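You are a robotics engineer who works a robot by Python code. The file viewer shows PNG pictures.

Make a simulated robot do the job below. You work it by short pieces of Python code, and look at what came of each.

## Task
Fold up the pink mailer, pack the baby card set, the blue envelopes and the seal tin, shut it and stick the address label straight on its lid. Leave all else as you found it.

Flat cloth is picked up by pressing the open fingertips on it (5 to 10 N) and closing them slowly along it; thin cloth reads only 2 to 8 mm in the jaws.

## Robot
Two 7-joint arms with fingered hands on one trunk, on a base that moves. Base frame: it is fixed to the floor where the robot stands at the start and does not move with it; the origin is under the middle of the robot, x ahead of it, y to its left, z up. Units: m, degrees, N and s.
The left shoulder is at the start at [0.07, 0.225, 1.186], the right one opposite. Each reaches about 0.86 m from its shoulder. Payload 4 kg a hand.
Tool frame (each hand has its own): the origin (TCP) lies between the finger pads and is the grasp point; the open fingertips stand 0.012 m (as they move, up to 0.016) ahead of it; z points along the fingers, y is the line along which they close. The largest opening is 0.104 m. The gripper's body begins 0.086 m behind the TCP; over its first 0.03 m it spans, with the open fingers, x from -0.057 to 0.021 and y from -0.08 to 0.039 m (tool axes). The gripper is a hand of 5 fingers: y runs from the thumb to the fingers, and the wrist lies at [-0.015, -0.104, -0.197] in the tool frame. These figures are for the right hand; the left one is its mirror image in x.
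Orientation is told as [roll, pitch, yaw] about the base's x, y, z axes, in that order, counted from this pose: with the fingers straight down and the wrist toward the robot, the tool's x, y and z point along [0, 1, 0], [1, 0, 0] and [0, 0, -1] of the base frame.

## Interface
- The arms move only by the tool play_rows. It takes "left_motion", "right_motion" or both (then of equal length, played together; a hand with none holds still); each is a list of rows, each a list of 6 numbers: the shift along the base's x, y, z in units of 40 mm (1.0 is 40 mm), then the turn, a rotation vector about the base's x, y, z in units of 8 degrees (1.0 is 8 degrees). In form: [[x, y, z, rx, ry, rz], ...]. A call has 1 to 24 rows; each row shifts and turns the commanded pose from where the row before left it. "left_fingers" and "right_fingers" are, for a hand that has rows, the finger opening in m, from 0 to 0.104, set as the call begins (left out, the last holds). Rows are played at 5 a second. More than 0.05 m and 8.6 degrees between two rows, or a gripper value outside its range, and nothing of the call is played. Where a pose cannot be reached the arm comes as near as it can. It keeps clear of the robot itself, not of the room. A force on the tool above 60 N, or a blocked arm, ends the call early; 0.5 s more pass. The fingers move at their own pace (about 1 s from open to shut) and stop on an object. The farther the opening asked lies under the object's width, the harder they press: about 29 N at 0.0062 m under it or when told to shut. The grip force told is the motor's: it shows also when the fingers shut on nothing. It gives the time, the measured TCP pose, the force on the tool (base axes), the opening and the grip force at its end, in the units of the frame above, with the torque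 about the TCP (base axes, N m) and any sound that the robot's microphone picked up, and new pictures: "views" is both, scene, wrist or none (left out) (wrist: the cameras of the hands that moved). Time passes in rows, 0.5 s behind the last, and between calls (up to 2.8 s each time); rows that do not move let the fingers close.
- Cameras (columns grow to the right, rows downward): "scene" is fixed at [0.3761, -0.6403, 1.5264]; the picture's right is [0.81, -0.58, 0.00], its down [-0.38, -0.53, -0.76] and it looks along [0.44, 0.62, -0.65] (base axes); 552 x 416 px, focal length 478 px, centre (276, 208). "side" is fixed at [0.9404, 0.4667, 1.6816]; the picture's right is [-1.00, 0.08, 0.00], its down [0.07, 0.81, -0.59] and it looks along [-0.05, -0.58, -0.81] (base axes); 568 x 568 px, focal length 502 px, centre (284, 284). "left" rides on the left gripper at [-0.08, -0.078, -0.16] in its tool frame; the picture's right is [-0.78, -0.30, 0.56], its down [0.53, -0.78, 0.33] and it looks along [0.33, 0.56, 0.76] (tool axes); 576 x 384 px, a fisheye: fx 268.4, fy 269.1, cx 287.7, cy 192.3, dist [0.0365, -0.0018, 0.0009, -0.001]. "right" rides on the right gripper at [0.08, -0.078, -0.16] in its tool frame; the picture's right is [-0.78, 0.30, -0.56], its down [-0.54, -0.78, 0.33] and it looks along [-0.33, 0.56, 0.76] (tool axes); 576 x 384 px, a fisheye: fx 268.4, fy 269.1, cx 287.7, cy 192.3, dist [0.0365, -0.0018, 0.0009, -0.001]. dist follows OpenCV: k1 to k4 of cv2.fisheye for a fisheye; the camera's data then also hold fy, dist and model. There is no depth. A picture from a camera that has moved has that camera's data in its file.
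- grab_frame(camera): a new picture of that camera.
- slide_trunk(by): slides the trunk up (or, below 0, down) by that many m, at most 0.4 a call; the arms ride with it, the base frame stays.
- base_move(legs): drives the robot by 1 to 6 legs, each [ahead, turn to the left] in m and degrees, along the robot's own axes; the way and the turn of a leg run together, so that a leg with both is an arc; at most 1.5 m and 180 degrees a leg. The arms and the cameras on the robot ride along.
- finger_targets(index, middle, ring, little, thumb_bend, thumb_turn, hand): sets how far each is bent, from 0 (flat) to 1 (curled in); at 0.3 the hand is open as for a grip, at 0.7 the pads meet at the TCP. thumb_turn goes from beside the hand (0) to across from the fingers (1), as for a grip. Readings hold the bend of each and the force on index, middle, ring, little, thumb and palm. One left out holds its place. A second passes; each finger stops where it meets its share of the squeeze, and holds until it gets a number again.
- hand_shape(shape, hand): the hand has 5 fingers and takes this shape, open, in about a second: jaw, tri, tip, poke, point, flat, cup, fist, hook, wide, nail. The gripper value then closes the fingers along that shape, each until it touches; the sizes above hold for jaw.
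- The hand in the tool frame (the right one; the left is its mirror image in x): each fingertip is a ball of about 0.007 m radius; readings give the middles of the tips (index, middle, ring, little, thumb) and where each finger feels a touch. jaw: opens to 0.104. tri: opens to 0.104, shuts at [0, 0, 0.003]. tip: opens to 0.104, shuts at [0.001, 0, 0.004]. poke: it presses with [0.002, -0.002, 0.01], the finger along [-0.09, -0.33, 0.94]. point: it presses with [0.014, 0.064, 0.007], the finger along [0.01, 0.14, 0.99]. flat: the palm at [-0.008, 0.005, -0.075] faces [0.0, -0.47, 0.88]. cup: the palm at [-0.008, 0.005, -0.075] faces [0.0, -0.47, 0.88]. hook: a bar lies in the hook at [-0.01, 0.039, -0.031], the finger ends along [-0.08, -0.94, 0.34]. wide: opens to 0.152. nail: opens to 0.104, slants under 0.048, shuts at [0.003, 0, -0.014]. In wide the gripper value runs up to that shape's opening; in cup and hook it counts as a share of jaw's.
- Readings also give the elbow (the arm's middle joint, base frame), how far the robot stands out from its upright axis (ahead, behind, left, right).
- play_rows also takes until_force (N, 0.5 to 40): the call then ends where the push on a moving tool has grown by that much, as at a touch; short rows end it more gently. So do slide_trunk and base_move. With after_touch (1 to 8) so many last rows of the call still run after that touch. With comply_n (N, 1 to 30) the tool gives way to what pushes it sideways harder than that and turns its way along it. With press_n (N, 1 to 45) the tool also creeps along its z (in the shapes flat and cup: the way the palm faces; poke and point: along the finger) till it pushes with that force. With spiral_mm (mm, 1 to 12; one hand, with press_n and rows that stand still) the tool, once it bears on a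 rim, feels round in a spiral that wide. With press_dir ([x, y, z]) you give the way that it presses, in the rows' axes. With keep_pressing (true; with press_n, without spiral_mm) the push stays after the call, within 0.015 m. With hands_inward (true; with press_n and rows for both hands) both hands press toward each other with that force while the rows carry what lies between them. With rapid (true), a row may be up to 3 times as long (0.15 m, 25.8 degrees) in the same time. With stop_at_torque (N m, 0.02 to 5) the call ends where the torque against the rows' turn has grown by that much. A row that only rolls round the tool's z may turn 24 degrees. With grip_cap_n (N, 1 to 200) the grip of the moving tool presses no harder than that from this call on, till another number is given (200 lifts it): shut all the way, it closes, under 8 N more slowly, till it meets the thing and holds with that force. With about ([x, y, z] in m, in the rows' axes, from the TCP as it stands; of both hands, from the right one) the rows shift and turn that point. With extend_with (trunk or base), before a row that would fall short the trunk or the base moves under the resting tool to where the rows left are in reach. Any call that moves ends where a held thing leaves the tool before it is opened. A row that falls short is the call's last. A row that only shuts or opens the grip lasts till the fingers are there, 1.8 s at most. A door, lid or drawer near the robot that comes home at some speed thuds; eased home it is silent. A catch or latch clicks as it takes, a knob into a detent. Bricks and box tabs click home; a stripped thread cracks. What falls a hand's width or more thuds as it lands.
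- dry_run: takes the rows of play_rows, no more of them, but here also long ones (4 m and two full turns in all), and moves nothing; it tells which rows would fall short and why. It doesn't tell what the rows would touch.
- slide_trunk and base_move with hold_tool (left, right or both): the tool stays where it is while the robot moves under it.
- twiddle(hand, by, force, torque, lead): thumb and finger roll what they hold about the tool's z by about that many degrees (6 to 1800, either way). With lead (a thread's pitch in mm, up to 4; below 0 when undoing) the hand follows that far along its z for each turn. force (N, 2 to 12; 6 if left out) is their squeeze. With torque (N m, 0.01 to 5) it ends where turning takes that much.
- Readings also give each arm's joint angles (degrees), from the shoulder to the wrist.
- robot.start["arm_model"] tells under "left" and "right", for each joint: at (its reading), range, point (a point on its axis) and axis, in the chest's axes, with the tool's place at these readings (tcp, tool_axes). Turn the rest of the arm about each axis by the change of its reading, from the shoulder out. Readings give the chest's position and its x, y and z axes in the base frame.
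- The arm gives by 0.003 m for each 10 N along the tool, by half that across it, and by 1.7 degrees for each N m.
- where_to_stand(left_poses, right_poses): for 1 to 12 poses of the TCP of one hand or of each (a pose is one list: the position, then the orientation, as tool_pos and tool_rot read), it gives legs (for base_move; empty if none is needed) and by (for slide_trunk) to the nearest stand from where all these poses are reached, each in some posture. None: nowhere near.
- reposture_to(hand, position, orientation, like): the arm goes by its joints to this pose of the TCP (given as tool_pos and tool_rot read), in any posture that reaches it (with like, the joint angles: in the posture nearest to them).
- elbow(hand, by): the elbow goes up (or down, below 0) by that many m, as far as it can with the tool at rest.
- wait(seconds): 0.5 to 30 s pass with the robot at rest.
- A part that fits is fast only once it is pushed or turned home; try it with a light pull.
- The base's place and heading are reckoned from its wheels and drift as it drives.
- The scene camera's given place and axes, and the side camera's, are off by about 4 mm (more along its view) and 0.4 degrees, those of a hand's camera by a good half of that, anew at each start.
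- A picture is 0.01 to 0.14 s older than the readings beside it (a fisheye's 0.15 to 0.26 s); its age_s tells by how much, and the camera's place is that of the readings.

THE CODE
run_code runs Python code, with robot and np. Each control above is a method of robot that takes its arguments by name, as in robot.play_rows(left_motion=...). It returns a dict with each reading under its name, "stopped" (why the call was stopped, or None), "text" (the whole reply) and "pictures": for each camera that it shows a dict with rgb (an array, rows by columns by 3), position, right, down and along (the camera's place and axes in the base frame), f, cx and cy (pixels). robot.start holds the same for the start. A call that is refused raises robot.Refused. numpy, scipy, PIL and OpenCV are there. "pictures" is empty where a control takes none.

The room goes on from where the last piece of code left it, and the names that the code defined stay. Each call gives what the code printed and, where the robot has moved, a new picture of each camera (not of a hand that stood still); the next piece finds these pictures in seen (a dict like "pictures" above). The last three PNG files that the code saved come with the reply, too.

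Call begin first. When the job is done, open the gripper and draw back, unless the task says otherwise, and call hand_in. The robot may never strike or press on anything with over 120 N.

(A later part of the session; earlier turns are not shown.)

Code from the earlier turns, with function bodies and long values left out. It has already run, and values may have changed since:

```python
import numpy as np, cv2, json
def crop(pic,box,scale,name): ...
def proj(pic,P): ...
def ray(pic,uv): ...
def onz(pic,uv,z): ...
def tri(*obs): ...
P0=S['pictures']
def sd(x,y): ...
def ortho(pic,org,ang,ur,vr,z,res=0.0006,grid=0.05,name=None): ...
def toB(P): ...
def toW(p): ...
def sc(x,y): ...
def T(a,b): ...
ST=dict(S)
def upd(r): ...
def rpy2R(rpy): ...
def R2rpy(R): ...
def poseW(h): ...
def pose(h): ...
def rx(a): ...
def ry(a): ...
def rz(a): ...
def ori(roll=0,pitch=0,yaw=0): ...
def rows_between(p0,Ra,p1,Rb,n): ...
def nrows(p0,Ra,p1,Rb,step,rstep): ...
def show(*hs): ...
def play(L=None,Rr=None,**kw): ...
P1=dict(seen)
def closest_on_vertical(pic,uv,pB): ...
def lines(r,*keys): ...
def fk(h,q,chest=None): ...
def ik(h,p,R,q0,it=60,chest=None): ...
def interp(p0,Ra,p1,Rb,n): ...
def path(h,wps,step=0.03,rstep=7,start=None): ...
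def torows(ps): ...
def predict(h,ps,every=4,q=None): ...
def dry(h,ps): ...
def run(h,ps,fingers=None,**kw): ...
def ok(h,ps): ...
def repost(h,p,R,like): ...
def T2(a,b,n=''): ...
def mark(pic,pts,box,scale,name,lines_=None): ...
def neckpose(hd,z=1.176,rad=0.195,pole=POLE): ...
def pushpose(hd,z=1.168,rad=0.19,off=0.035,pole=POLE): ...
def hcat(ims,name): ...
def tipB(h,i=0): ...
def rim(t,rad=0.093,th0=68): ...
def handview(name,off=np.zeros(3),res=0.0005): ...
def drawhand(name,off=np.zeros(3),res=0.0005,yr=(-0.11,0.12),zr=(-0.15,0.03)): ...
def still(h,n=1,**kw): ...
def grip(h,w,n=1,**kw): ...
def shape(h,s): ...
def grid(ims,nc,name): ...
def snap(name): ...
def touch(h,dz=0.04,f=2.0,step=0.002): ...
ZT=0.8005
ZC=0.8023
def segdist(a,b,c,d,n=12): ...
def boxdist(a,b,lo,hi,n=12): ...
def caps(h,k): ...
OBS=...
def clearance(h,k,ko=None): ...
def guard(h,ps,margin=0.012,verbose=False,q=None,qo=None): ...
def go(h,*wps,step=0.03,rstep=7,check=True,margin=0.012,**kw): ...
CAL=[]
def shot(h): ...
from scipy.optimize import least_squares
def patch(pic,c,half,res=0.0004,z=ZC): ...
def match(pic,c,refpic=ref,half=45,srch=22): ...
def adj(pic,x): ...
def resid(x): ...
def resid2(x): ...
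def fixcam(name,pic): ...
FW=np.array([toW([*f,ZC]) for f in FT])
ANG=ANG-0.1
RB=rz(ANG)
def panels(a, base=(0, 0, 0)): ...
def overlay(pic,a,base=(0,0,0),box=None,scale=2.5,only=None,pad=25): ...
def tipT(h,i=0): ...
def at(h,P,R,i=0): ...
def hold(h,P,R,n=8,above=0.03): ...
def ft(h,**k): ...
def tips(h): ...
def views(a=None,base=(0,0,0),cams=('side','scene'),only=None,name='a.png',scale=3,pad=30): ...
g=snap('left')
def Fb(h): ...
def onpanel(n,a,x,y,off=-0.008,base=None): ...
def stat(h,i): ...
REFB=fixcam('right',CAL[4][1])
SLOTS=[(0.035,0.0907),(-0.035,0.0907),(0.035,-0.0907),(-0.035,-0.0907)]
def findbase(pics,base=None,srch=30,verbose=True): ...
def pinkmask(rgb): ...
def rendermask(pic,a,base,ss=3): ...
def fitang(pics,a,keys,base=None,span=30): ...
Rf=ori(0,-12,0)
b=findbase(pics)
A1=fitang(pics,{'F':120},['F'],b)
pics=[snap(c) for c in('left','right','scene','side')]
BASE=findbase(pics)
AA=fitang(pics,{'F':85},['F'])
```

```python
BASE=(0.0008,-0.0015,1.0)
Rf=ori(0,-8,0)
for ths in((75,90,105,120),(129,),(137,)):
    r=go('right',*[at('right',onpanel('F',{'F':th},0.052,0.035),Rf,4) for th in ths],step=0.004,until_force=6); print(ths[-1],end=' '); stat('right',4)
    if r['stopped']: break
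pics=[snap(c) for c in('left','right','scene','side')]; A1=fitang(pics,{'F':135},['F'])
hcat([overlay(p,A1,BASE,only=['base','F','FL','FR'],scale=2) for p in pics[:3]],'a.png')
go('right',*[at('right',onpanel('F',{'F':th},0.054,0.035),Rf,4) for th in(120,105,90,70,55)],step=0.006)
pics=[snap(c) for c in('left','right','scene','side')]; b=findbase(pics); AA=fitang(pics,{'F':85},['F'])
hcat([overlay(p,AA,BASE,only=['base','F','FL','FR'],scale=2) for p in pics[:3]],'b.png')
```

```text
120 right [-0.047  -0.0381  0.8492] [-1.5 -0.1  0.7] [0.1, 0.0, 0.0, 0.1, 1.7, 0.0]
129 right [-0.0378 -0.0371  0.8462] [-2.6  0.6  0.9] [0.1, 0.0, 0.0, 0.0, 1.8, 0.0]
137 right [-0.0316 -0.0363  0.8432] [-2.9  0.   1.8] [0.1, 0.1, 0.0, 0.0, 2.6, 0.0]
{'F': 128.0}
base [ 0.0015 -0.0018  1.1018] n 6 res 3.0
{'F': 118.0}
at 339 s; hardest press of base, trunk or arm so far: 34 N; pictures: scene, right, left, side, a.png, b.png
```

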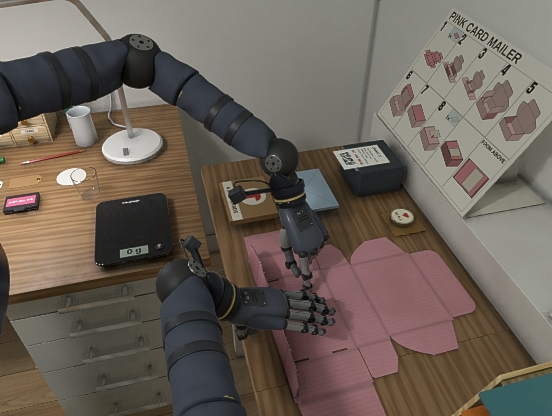

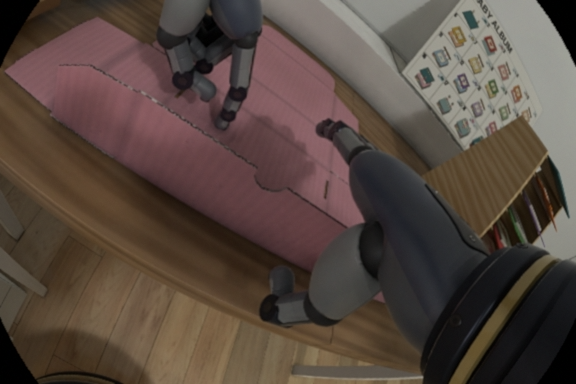

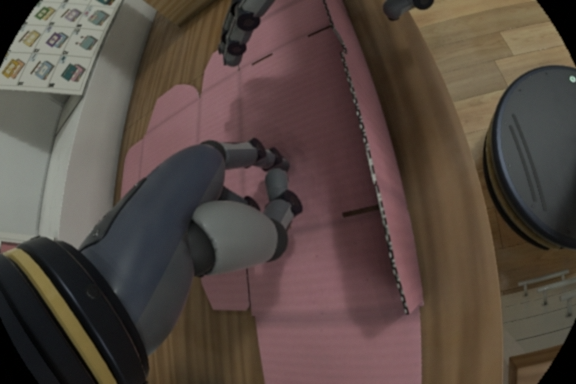

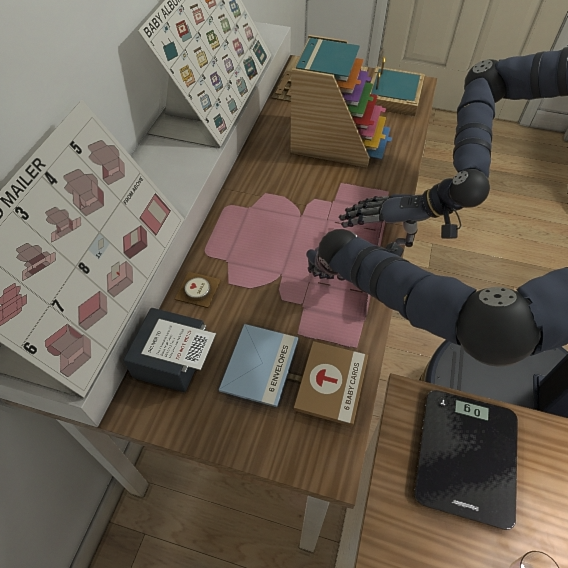

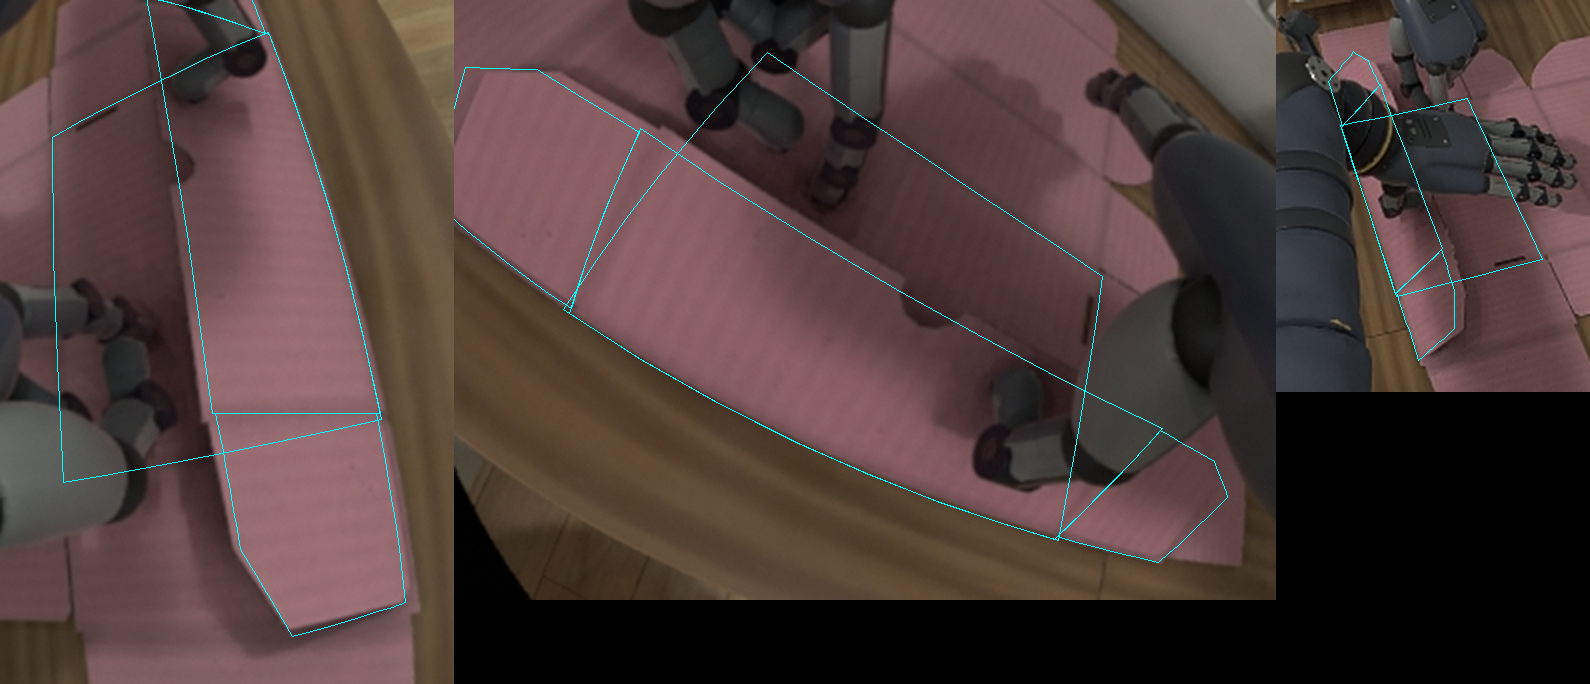

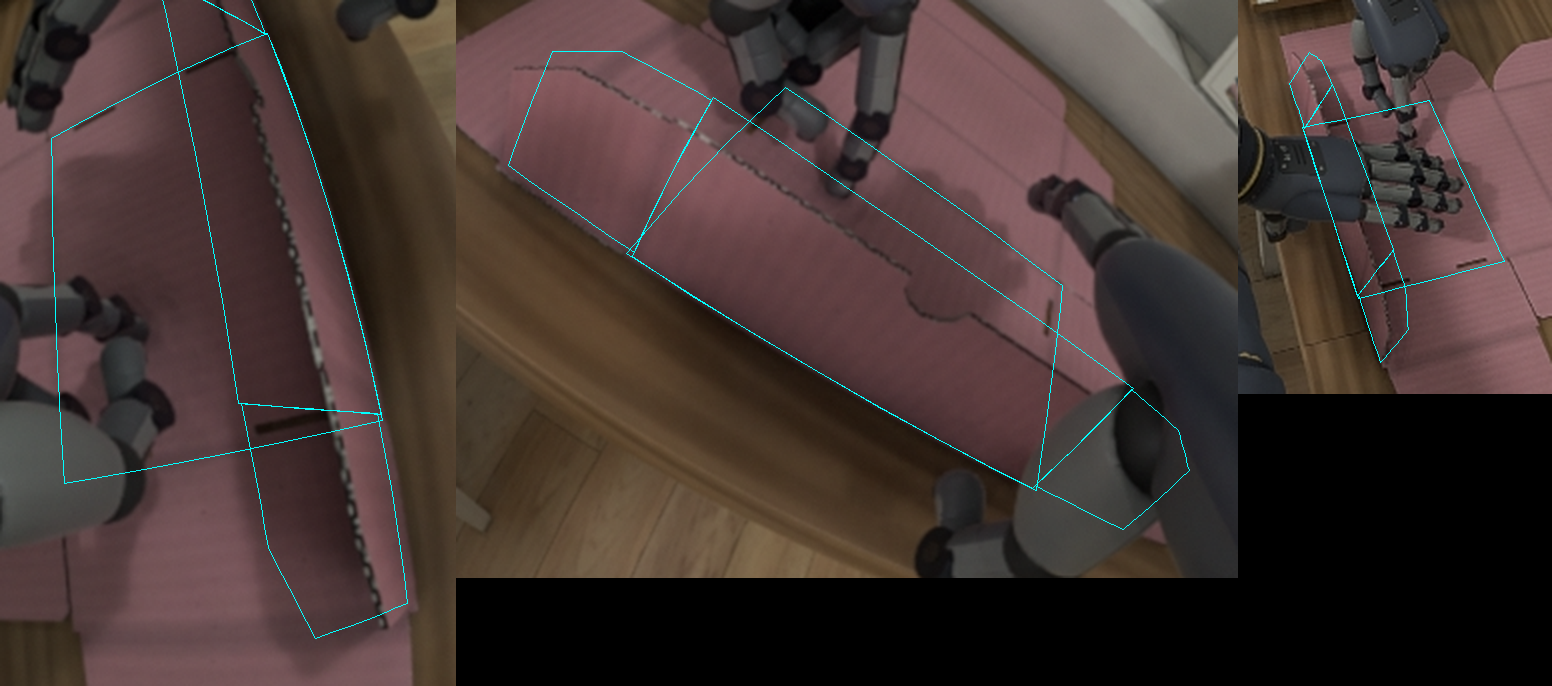

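```python
def edgemap(pic):
    f=np.log(pic['rgb'].astype(np.float32)+8); out=0
    f=cv2.GaussianBlur(f,(0,0),0.7)
    g=np.sqrt((cv2.Sobel(f,cv2.CV_32F,1,0)**2+cv2.Sobel(f,cv2.CV_32F,0,1)**2).sum(-1))
    pk,gr=pinkmask(pic['rgb']); hand=cv2.dilate(cv2.erode(gr.astype(np.uint8),np.ones((4,4))),np.ones((9,9)))>0
    g=np.minimum(g,1.0); g[hand]=0.2; return cv2.GaussianBlur(g,(0,0),0.8)
def edgescore(ems,pics,a,base,names):
    Pn=panels(a,base); q=[]
    for n in names:
        pts=Pn[n][1]
        for i in range(len(pts)-1): q.append(np.linspace(pts[i],pts[i+1],max(2,int(np.linalg.norm(pts[i+1]-pts[i])/0.003))))
    q=toW(np.concatenate(q)); s=0
    for em,p in zip(ems,pics):
        uv=proj(p,q).astype(np.float32); s+=cv2.remap(em,uv[None,:,0],uv[None,:,1],cv2.INTER_LINEAR,borderValue=0.2).sum()
    return s
KIDS={'F':['F','FL','FR'],'B':['B','BL','BR','lid','wL','wR','tuck'],'lid':['lid','wL','wR','tuck'],'OL':['OL','IL'],'OR':['OR','IR']}
def fitang(pics,a,keys,base=None,span=25,rounds=1):
    base=BASE if base is None else base; a=dict(a); ems=[edgemap(p) for p in pics]
    for _ in range(rounds):
        for k in keys:
            c=[(edgescore(ems,pics,{**a,k:a.get(k,0)+d},base,KIDS.get(k,[k])),a.get(k,0)+d) for d in np.arange(-span,span+0.1,1)]; a[k]=float(max(c)[1])
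    print({k:a[k] for k in keys}); return a
AA=fitang(pics,{'F':90},['F'])
def lift(h,dz=0.08,**kw):
    p,R=pose(h); return go(h,(p+[0,0,dz],None),step=0.015,**kw)
p,R=pose('right'); go('right',(p+[-0.01,0,0.10],None),step=0.02)
lift('left',0.12)
go('right',([-0.03,-0.17,0.98],ori(0,0,15))); go('left',([-0.02,0.16,0.97],ori(0,0,-15)))
pics=[snap(c) for c in('left','right','scene','side')]; BASE=findbase(pics); AA=fitang(pics,AA,['F'])
hcat([overlay(p,AA,BASE,scale=2) for p in pics[:2]],'b.png')
```

```text
{'F': 96.0}
base [ 2.7000e-03 -1.6000e-03  1.6827e+00] n 8 res 3.1
{'F': 97.0}
at 347 s; hardest press of base, trunk or arm so far: 34 N; pictures: scene, right, left, side, b.png
```

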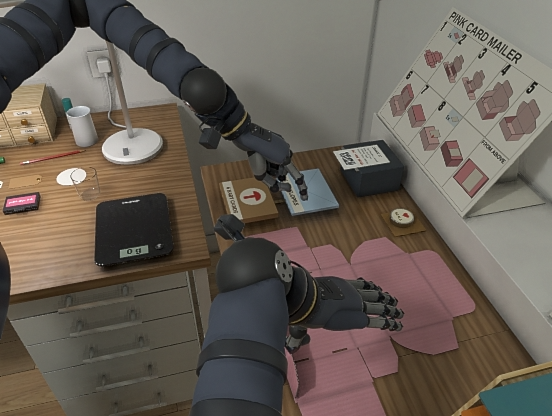

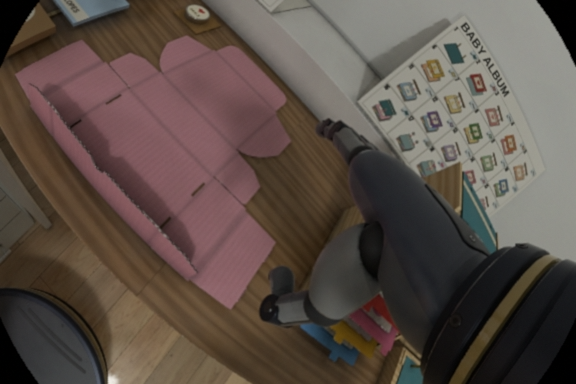

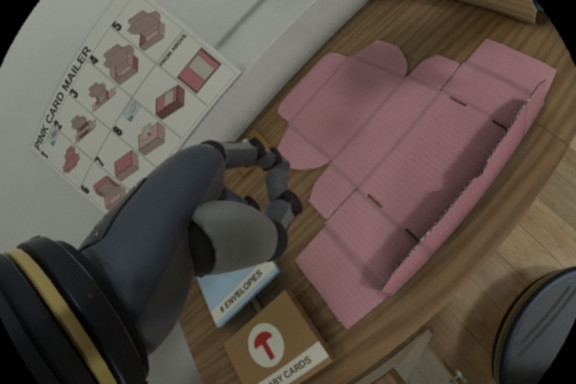

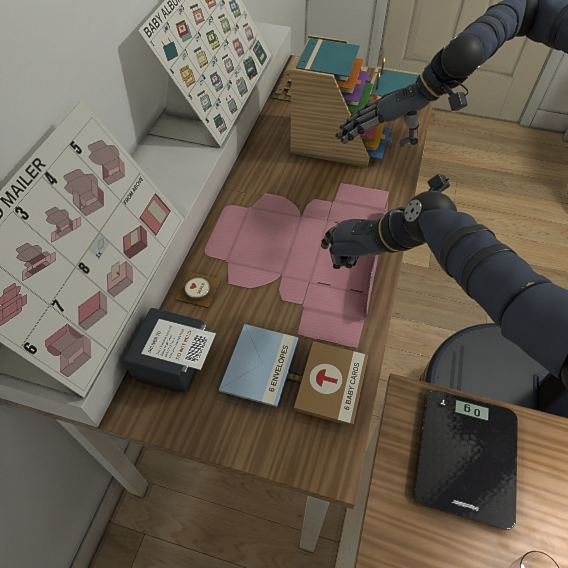

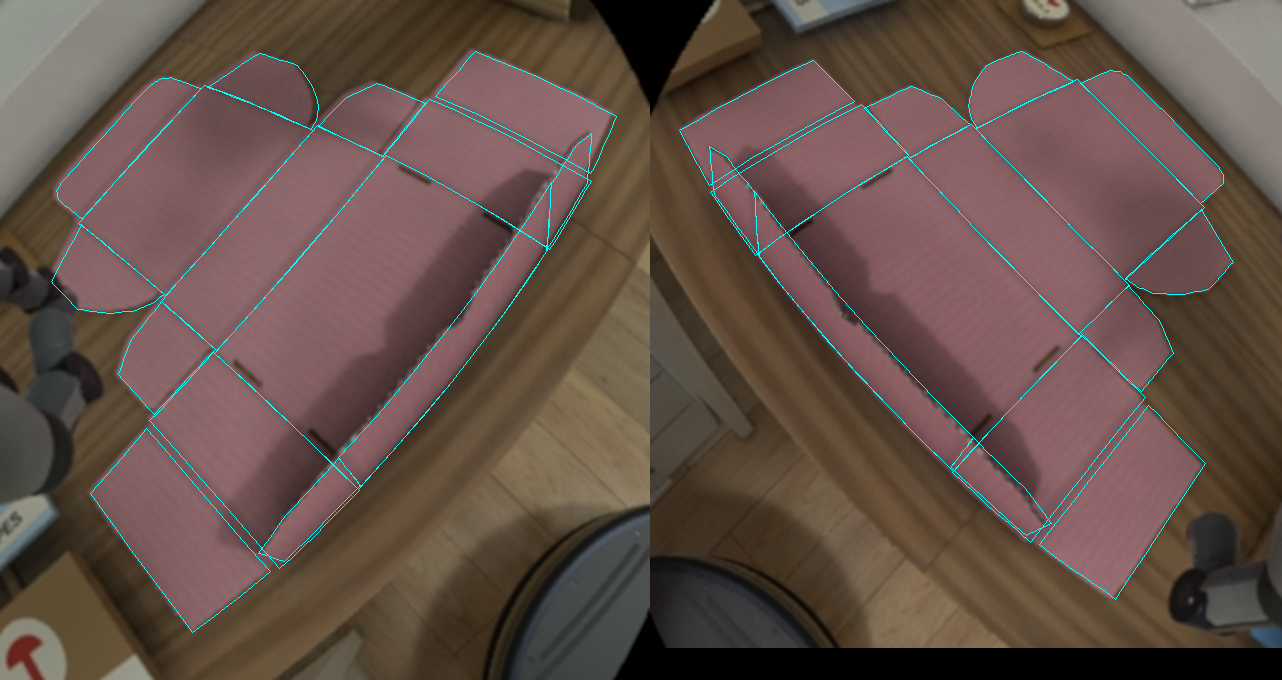

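```python
def look(cams=('left','right','scene','side')):
    upd(robot.wait(seconds=0.5)); return [snap(c) for c in cams]
pr=fixcam('right',P1['right']); 
sd0=fixcam('side',P0['side'])
for uv in[(291,153),(368,167)]: print(np.round(toB(onz(sd0,uv,ZT)),3))
def onv(pic,uv,v):
    d=ray(pic,uv)@RB; p=toB(pic['position']); return p+d*(v-p[1])/d[1]
for uv in[(291,69),(332,80),(368,162)]: print(np.round(onv(sd0,uv,-0.30),3))
PRE=look()
r=upd(robot.slide_trunk(by=0.07,hold_tool='both')); lines(r,'leant','chest pos')
for h in('left','right'): print(np.round(fk(h,ST[h+'_joint angles'])['pts'][[1,3,5]],3))
r=upd(robot.base_move(legs=[[0.13,0]],until_force=10)); lines(r,'leant','heading','bump'); print(r['stopped']); show()
```

```text
[ 0.218 -0.3    0.8  ]
[ 0.012 -0.303  0.801]
[ 0.221 -0.3    1.039]
[ 0.126 -0.3    1.029]
[ 0.014 -0.3    0.819]
  | chest position: [0.1946, -0.0745, 1.2588]
[[-0.49   0.176  1.259]
 [-0.282  0.431  1.292]
 [-0.116  0.2    1.167]]
[[-0.486 -0.274  1.259]
 [-0.251 -0.493  1.179]
 [-0.125 -0.209  1.177]]
  | robot x, y, heading: [0.3107, -0.1185, -21.5]
None
left p [0.106  0.159  0.9711] rpy [  0.3   0.  -14.9] F [-0.9  0.3  0.8] w 0.0958 ff [0.1, 0.0, 0.0, 0.0, 0.1, 0.1] q [ 102   53 -122  113   51  -44   65]
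right p [ 0.0957 -0.1691  0.9795] rpy [-0.1  0.1 14.8] F [0.3 1.1 0.5] w 0.1099 ff [0.1, 0.0, 0.0, 0.0, 0.1, 0.0] q [ 70  45 -82 116  44 -70  60]
at 352 s; hardest press of base, trunk or arm so far: 34 N; pictures: scene, right, left, side
```

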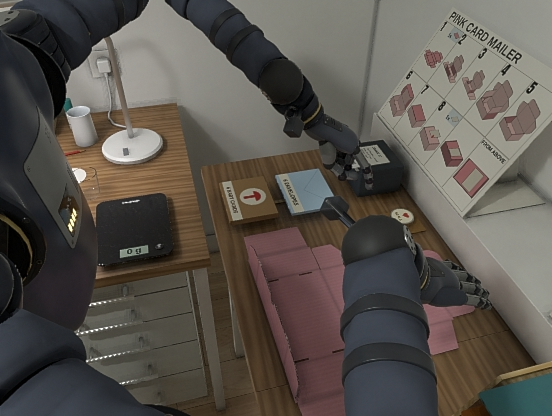

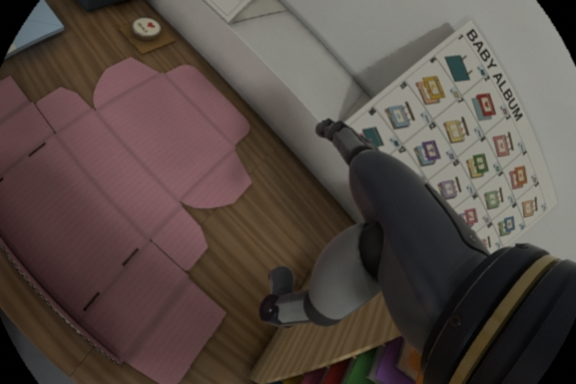

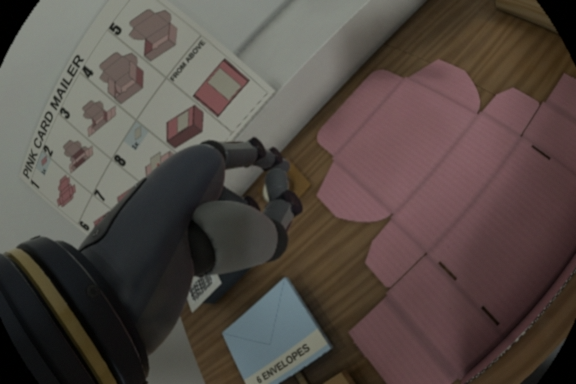

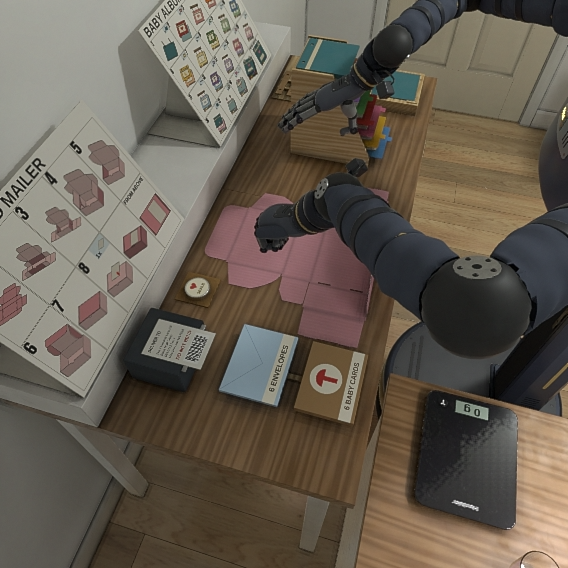

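```python
OBS['rack']=((0.10,-0.52,0.8),(0.225,-0.298,1.04)); OBS['rack2']=((0.05,-0.52,0.8),(0.12,-0.298,0.97)); OBS['rack3']=((-0.01,-0.52,0.8),(0.06,-0.298,0.90))
FTB=toB(FW)[:,:2]
refB={k:(toB(v) if k=='position' else v@RB if k in('right','down','along') else v) for k,v in fixcam('side',P0['side']).items()}
def asW(pb): return {k:(toW(v) if k=='position' else RB@v if k in('right','down','along') else v) for k,v in pb.items()}
def asB(pw): return {k:(toB(v) if k=='position' else v@RB if k in('right','down','along') else v) for k,v in pw.items()}
REFBb=asB(REFB)
def rigid(A,Bp,x0=(0,0,0)):
    A=np.array(A);Bp=np.array(Bp)
    s=least_squares(lambda x:((A@rz(x[2])[:2,:2].T+x[:2])-Bp).ravel()*1000,np.array(x0,float),loss='soft_l1',x_scale=[0.001,0.001,0.5]); return s.x,np.std(s.fun)
def flatpose(pic,idx,base):
    A=[];Bp=[]; rf=asW(refB)
    for f in idx:
        c=FTB[f]; c1=(rz(base[2])@np.array([*c,0]))[:2]+base[:2]
        t,v0=patch(rf,c,40); im,v=patch(pic,c1,40+25)
        if not(v0 and v): continue
        m=cv2.matchTemplate(im,t,cv2.TM_CCOEFF_NORMED); i,j=np.unravel_index(m.argmax(),m.shape)
        if m[i,j]>0.85 and 0<i<50 and 0<j<50: A.append(c); Bp.append(c1+(np.array([i,j])-25)*0.0004)
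    if len(A)<3: return None
    x,sd_=rigid(A,Bp,base); print(np.round(x,4),len(A),round(sd_,2)); return x
IDX=[0,2,5,6,7,8,9,10,11,12,13,14,15,16,19,20]
print('before'); pre=[flatpose(p,IDX,BASE) for p in PRE]
pics=look(); print('after'); post=[flatpose(p,IDX,BASE) for p in pics]
```

```text
before
[ 0.0016 -0.0015  0.9913] 13 1.1
[ 8.0000e-04 -1.0000e-04  1.1533e+00] 14 0.48
[ 0.0022 -0.0014  1.2405] 11 0.56
[ 2.2000e-03 -7.0000e-04  1.0242e+00] 15 0.74
after
[ 2.0000e-04 -5.0000e-04  1.0848e+00] 12 0.59
[-3.0000e-04 -1.4000e-03  1.1518e+00] 13 0.39
[ 0.0019 -0.0013  1.2419] 5 0.28
[ 2.000e-03 -5.000e-04  1.007e+00] 12 0.73
at 353 s; hardest press of base, trunk or arm so far: 34 N; pictures: scene, side
```

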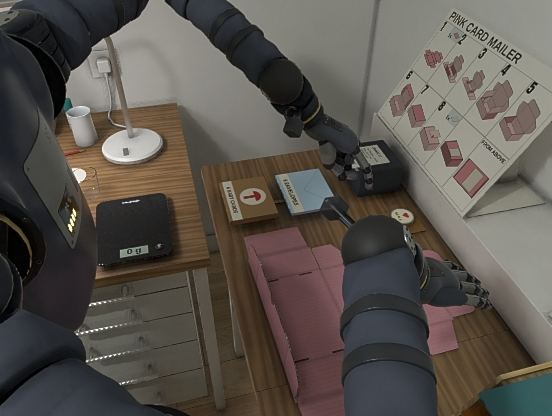

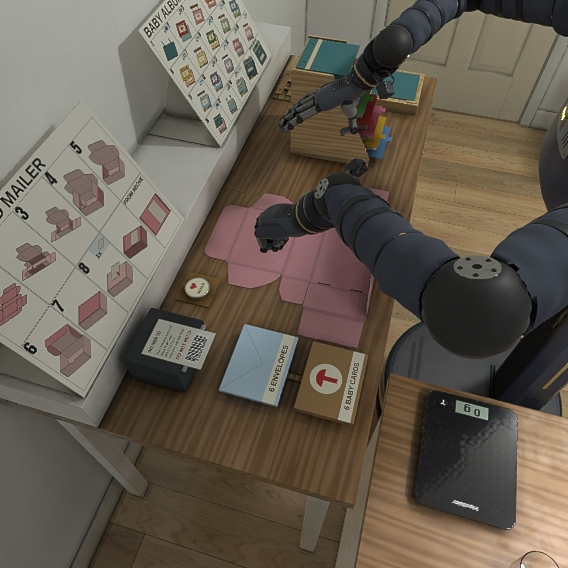

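```python
ORG=toW([-0.0018,0,0]); org=ORG[:2]; BASE=(0.002,-0.001,1.1)
ft('right',index=0.95,middle=0.95,ring=0.95,little=0.95)
go('right',([0.03,-0.17,0.97],ori(0,0,20)))
shape('left','jaw'); grip('left',0.03,6)
def hold3(h,P,yaw,n=10,z0=ZC,above=0.03):
    R=ori(0,0,yaw)
    go(h,([P[0],P[1],z0+0.011+above],R))
    go(h,([P[0],P[1],z0+0.011+0.003],R),step=0.008,until_force=3)
    r=still(h,8,press_n=n,press_dir=[0,0,-1],keep_pressing=True)
    print('hold',np.round(pose(h)[0],4),Fb(h),ST[h+'_finger forces']); return r
go('left',([0.05,0.03,0.92],ori(0,0,-50)))
hold3('left',[0.035,0.0],-50,n=8)
p,R=pose('left')
r=go('left',(p+[-0.047,0,0],rz(-1)@R),step=0.004,press_n=8,press_dir=[0,0,-1]); show('left')
lift('left',0.09); go('left',([0.03,0.15,0.97],ori(0,0,-20)))
tips('right')
pics=look(); b0=(BASE[0]-0.045,BASE[1],0.3); post=[flatpose(p,IDX,b0) for p in pics]
```

```text
hold [3.370e-02 8.000e-04 8.152e-01] [-0.5  0.9  8. ] [1.1, 0.0, 0.0, 0.1, 6.8, 0.0]
left p [-0.0096  0.0017  0.8141] rpy [  0.3  -0.8 -50.9] F [ 2.6 -0.   9.1] w 0.0325 ff [5.8, 0.0, 0.0, 0.0, 3.7, 0.0] q [  70   37 -116  110   23  -36   58]
right [0.95, 0.95, 0.95, 0.95, 0.42, 1.0] [[5, -11, -49], [-10, -12, -49], [-24, -16, -54], [-34, -13, -59], [1, -28, -16]]
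at 373 s; hardest press of base, trunk or arm so far: 34 N; pictures: scene, right, left, side
```

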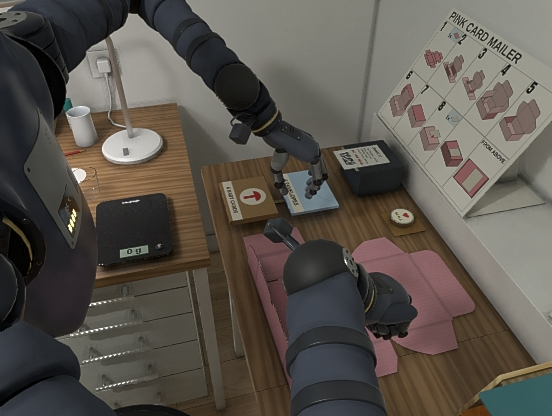

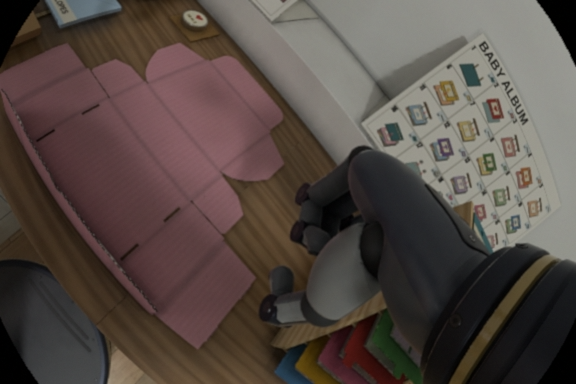

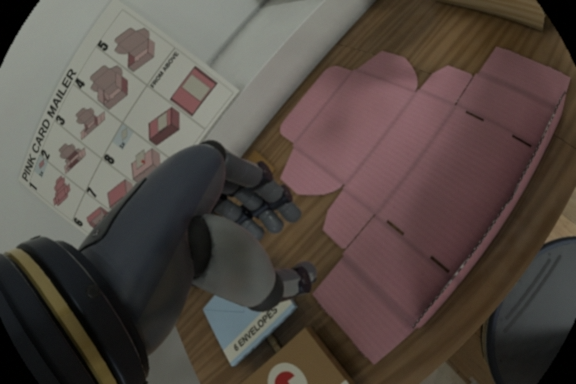

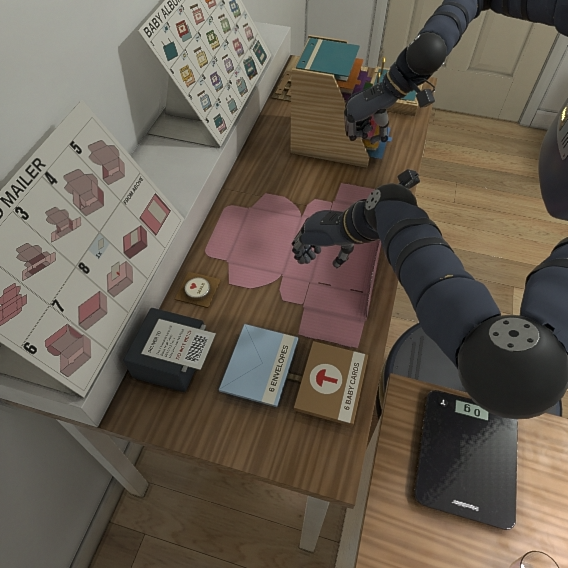

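```python
go('right',([0.0,-0.2,0.98],ori(0,0,20)))
grip('left',0.035,3)
Rl=ori(0,0,0)
go('left',([-0.061,0.012,0.92],Rl)); r=go('left',([-0.061,0.012,0.822],Rl),step=0.008,until_force=3)
print([np.round(tipB('left',i),4) for i in range(5)])
# finger pads stand about 17.5 mm ahead of the TCP; the wall's inner face is near u=-0.061
r=go('left',([-0.061-0.0165-0.046,0.012,0.822],Rl),step=0.004,until_force=4); show('left')
p,R=pose('left'); go('left',(p+[0.017,0,0],R),step=0.006); lift('left',0.1)
go('left',([0.0,0.15,0.97],ori(0,0,-20)))
pics=look(); b0=(BASE[0]-0.045,BASE[1],0.3); post=[flatpose(p,IDX,b0) for p in pics]
```

```text
[array([-0.0348,  0.0085,  0.8194]), array([-0.0348,  0.0267,  0.8196]), array([-0.0354,  0.0424,  0.824 ]), array([-0.0319,  0.0579,  0.8352]), array([-0.0845,  0.0151,  0.821 ])]
left p [-0.1255  0.0115  0.8218] rpy [ 0.2 -0.2 -0.3] F [ 0.9 -0.3 -0.8] w 0.0355 ff [0.2, 0.1, 0.0, 0.0, 0.1, 0.0] q [  59   25 -121  128    7  -96  118]
[-0.0445 -0.0036  2.424 ] 13 0.58
[-0.0436 -0.0029  2.2201] 14 0.59
[-0.0429 -0.0028  2.348 ] 7 0.38
[-0.043  -0.003   2.3793] 11 0.37
at 389 s; hardest press of base, trunk or arm so far: 34 N; pictures: scene, right, left, side
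```

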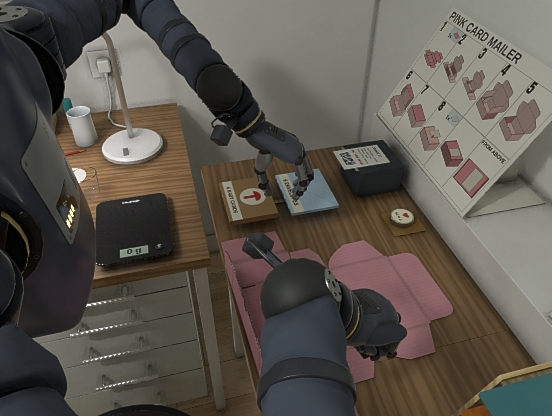

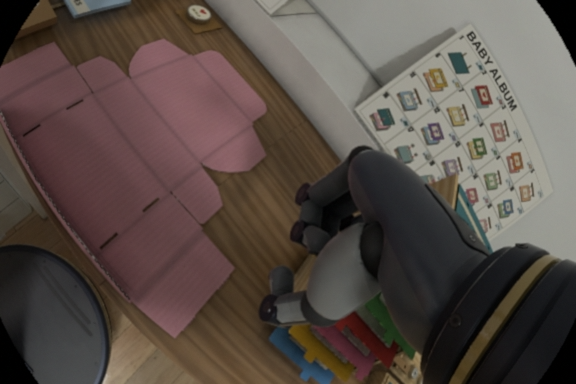

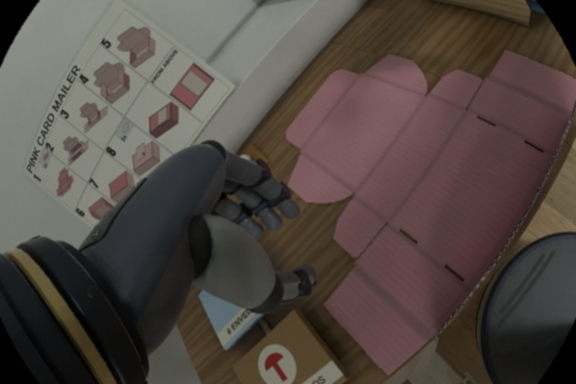

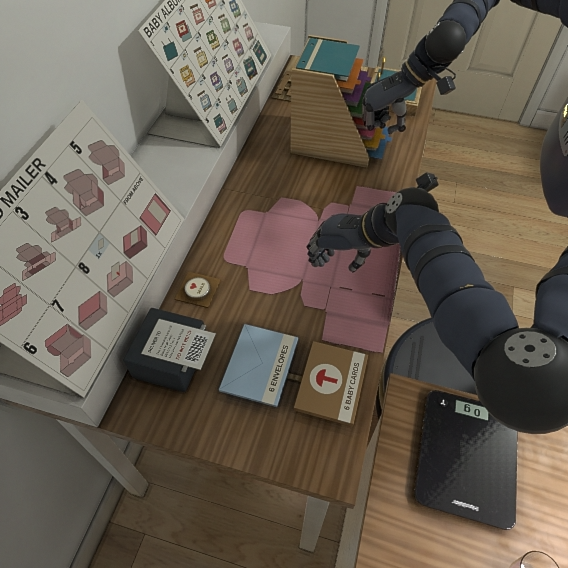

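```python
BASE=(-0.0437,-0.003,2.33); AA={'F':96}
def bp(u,v,z=ZC,base=None):
    b=BASE if base is None else base; q=rz(b[2])@np.array([u,v,0]); return np.array([q[0]+b[0],q[1]+b[1],z])
shape('left','point'); upd(robot.wait(seconds=1.5))
RLh=ori(0,18,-70)
P=bp(0.21,0.045); go('left',at('left',P+[0,0,0.08],RLh)); hold('left',P,RLh,n=10)
yaw=55+BASE[2]; Rn=ori(0,0,yaw); dirn=np.array([np.cos(np.radians(yaw)),np.sin(np.radians(yaw)),0])
E=bp(0.129+0.045,-(0.0875+0.048)); print(E)
go('right',at('right',E-0.018*dirn+[0,0,0.08],Rn,4)); go('right',at('right',E-0.018*dirn+[0,0,0.016],Rn,4),step=0.01)
pics=look(('left','right'))
hcat([ortho(p,org,ANG,(E[0]-0.05,E[0]+0.05),(E[1]-0.05,E[1]+0.05),ZC,res=0.00015,grid=0.01) for p in pics],'a.png'); print(tipB('right',4))
```

```text
hold [0.1646 0.0495 0.8088] [-1.3  2.3 11.1] [10.9, 0.0, 0.0, 0.0, 0.1, 0.0]
[ 0.13566489 -0.13131401  0.8023    ]
clearance 0.001 ('fore', 'rack', 4) of 8 err 0.0001 q [ 62  30 -94  75  80 -31 -14] elb [-0.1  -0.42  1.13]
Traceback (most recent call last):
  File "code54", line 10, in <module>
    go('right',at('right',E-0.018*dirn+[0,0,0.08],Rn,4)); go('right',at('right',E-0.018*dirn+[0,0,0.016],Rn,4),step=0.01)
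                                                          ~~^^^^^^^^^^^^^^^^^^^^^^^^^^^^^^^^^^^^^^^^^^^^^^^^^^^^^^^^^^^^^
  File "code37", line 32, in go
    if check and not (guard(h,ps,margin) and ok(h,ps)): raise RuntimeError('not reachable or too close')
                                                        ^^^^^^^^^^^^^^^^^^^^^^^^^^^^^^^^^^^^^^^^^^^^^^^^
RuntimeError: not reachable or too close
at 401 s; hardest press of base, trunk or arm so far: 34 N; pictures: scene, right, left, side
```

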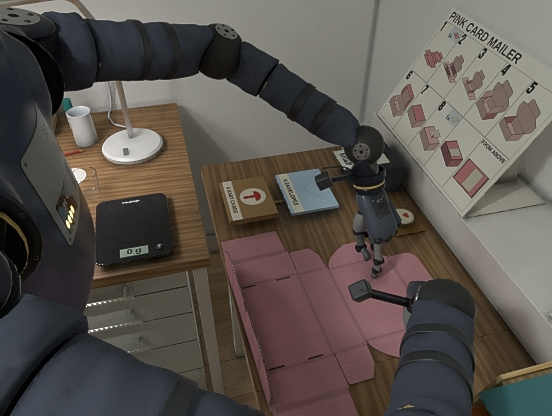

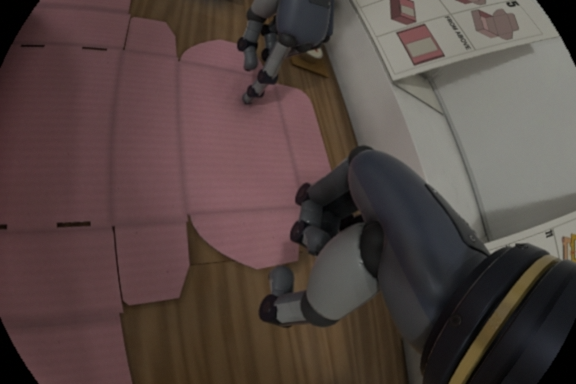

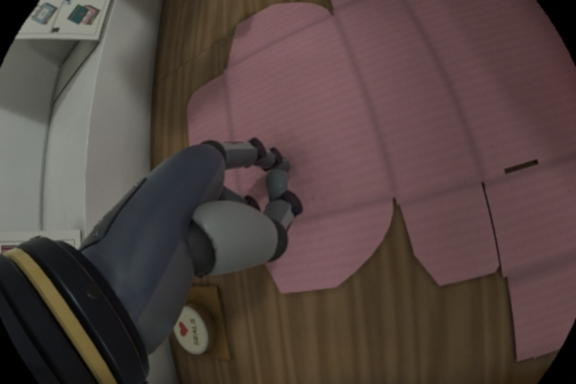

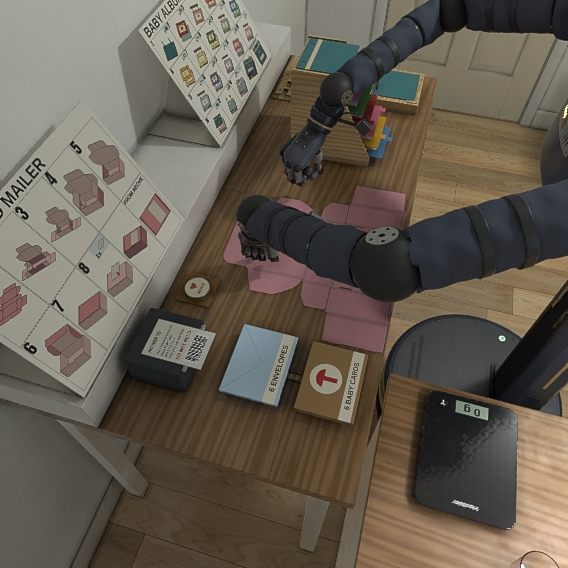

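```python
for k in('rack','rack2','rack3'): OBS.pop(k)
for i,u0 in enumerate((0.0,0.03,0.06,0.09)): OBS['rack%d'%i]=((u0,-0.52,0.8),(0.225,-0.299,0.82+(u0+0.03-0.012)*1.84))
OBS['rack']=((0.12,-0.52,0.8),(0.225,-0.299,1.04))
def elb(h,by):
    r=upd(robot.elbow(hand=h,by=by)); lines(r,'leant'); print('elbow',np.round(toB(ST[h+'_elbow']),3),ST[h+'_joint angles']); return r
elb('right',0.12)
go('right',at('right',E-0.018*dirn+[0,0,0.016],Rn,4),step=0.01)
print(clearance('right',fk('right',ST['right_joint angles'])))
pics=look(('left','right'))
hcat([ortho(p,org,ANG,(E[0]-0.05,E[0]+0.05),(E[1]-0.05,E[1]+0.05),ZC,res=0.00015,grid=0.01) for p in pics],'a.png'); print(tipB('right',4))
```

```text
elbow [-0.05  -0.391  1.272] [93.5, 23.2, -136.5, 82.5, 116.1, -9.6, -17.0]
clearance 0.002 ('fore', 'rack3', 7) of 8 err 0.0002 q [  83   22 -131   74  116   -9  -23] elb [-0.05 -0.38  1.21]
Traceback (most recent call last):
  File "code55", line 8, in <module>
    go('right',at('right',E-0.018*dirn+[0,0,0.016],Rn,4),step=0.01)
    ~~^^^^^^^^^^^^^^^^^^^^^^^^^^^^^^^^^^^^^^^^^^^^^^^^^^^^^^^^^^^^^
  File "code37", line 32, in go
    if check and not (guard(h,ps,margin) and ok(h,ps)): raise RuntimeError('not reachable or too close')
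                                                        ^^^^^^^^^^^^^^^^^^^^^^^^^^^^^^^^^^^^^^^^^^^^^^^^
RuntimeError: not reachable or too close
at 403 s; hardest press of base, trunk or arm so far: 34 N; pictures: scene, side
```

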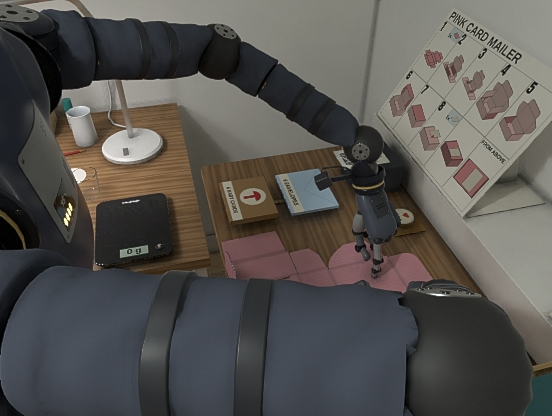

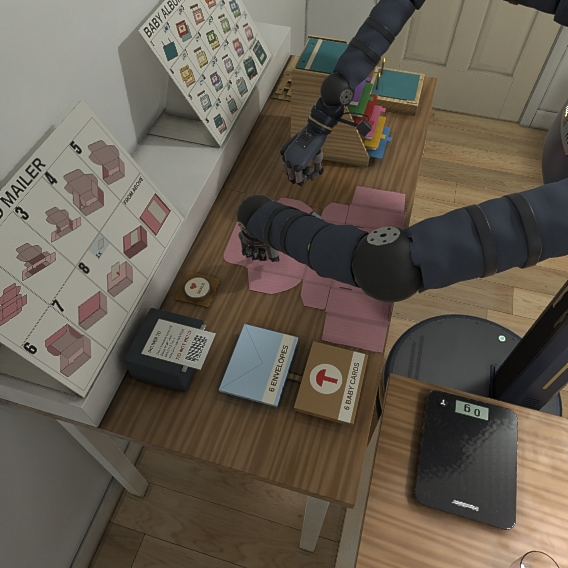

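```python
def caps(h,k):
    s=1 if h=='right' else -1; T=lambda x,y,z:k['p']+k['R']@np.array([s*x,y,z]); P=k['pts']; m=(P[3]+P[5])/2
    return [('upper',P[1],P[3],0.058),('fore',P[3],m,0.049),('fore2',m,P[5],0.041),('wrist',P[5],T(-0.015,-0.065,-0.145),0.041),('cam',T(0.08,-0.078,-0.16),T(0.088,-0.09,-0.178),0.026),
            ('palm',T(0.0,-0.05,-0.125),T(0.002,0.025,-0.083),0.02),('palm2',T(-0.035,-0.05,-0.125),T(-0.04,0.022,-0.085),0.02)]
go('right',at('right',E-0.018*dirn+[0,0,0.016],Rn,4),step=0.01,until_force=3)
print(clearance('right',fk('right',ST['right_joint angles'])))
pics=look(('left','right'))
hcat([ortho(p,org,ANG,(E[0]-0.05,E[0]+0.05),(E[1]-0.05,E[1]+0.05),ZC,res=0.00015,grid=0.01) for p in pics],'a.png'); print(tipB('right',4))
```

```text
(np.float64(0.01290326576995885), 'fore2', 'rack3')
[ 0.1276663  -0.14920286  0.81905039]
at 407 s; hardest press of base, trunk or arm so far: 34 N; pictures: scene, right, side, a.png
```

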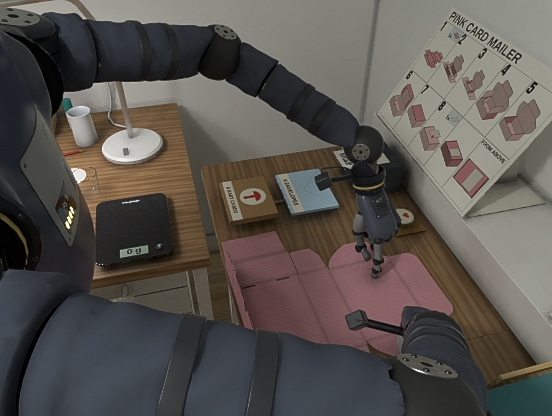

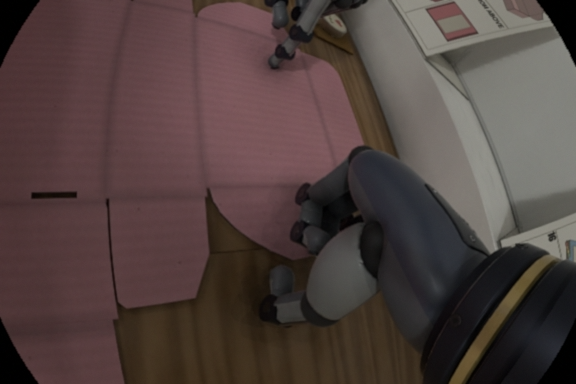

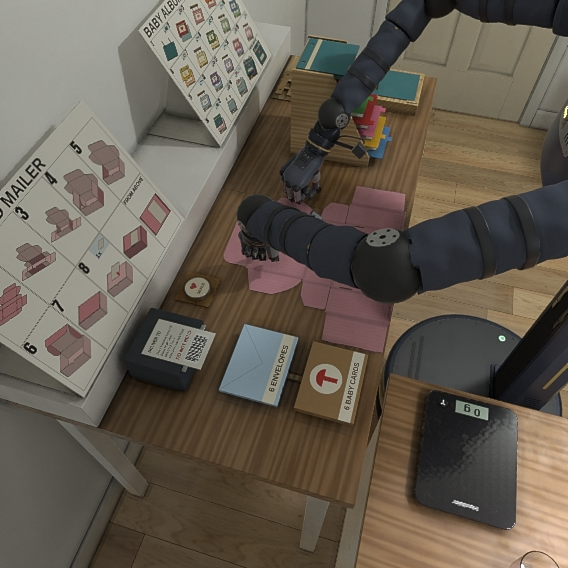

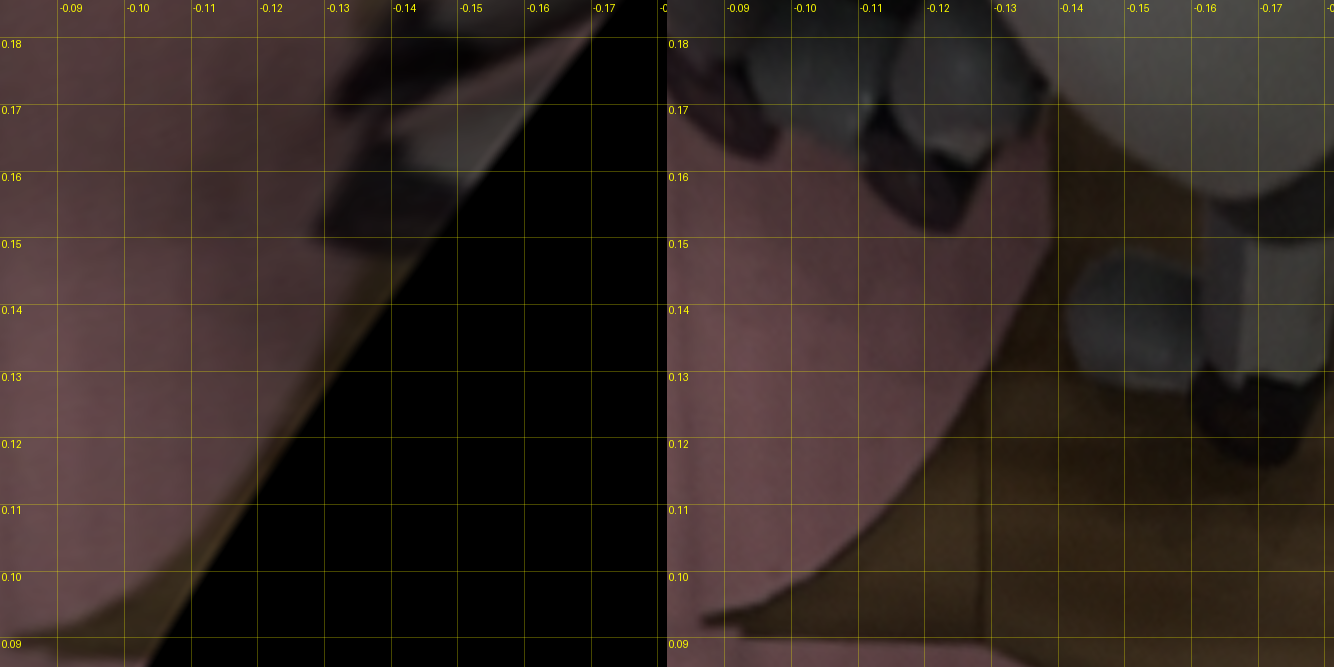

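```python
yaw=62; Rn=ori(0,0,yaw); dirn=np.array([np.cos(np.radians(yaw)),np.sin(np.radians(yaw)),0])
go('right',at('right',E-0.017*dirn+[0,0,0.011],Rn,4),step=0.004)
r=still('right',8,press_n=3,press_dir=[0,0,-1]); stat('right',4); tips('right')
print([k for k in r if 'touch' in k or 'feel' in k]); lines(r,'touch','feel')
def slide(h,d,n,**kw):
    row=list(map(float,np.r_[RB@np.array(d)/n/0.04,0,0,0])); return play(**{('L' if h=='left' else 'Rr'):[row]*n+[[0]*6]*2},**kw)
for i in range(7):
    r=slide('right',0.002*dirn,2,press_n=3,press_dir=[0,0,-1]); t=tipB('right',4)
    Fm=np.array(r.get('right_mean force',ST['right_wrist_force']))@RB
    print(i,'gap %.4f z %.4f'%((E-t)@dirn,t[2]),np.round(Fm,1),'along %.1f'%(Fm@dirn),ST['right_finger forces'][4],ST['right_fingertips'][4]); lines(r,'touch')
    if Fm@dirn<-4: break
g=look(('right',))[0]; crop(g,(200,200,360,340),6,'a.png')
```

```text
clearance 0.007 ('fore2', 'rack3', 2) of 3 err 0.0000 q [  76   26 -119   72  111  -18  -31] elb [-0.07 -0.4   1.18]
Traceback (most recent call last):
  File "code57", line 3, in <module>
    go('right',at('right',E-0.017*dirn+[0,0,0.011],Rn,4),step=0.004)
    ~~^^^^^^^^^^^^^^^^^^^^^^^^^^^^^^^^^^^^^^^^^^^^^^^^^^^^^^^^^^^^^^
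  File "code37", line 32, in go
    if check and not (guard(h,ps,margin) and ok(h,ps)): raise RuntimeError('not reachable or too close')
                                                        ^^^^^^^^^^^^^^^^^^^^^^^^^^^^^^^^^^^^^^^^^^^^^^^^
RuntimeError: not reachable or too close
at 407 s; hardest press of base, trunk or arm so far: 34 N; pictures: none, as the robot has not moved
```

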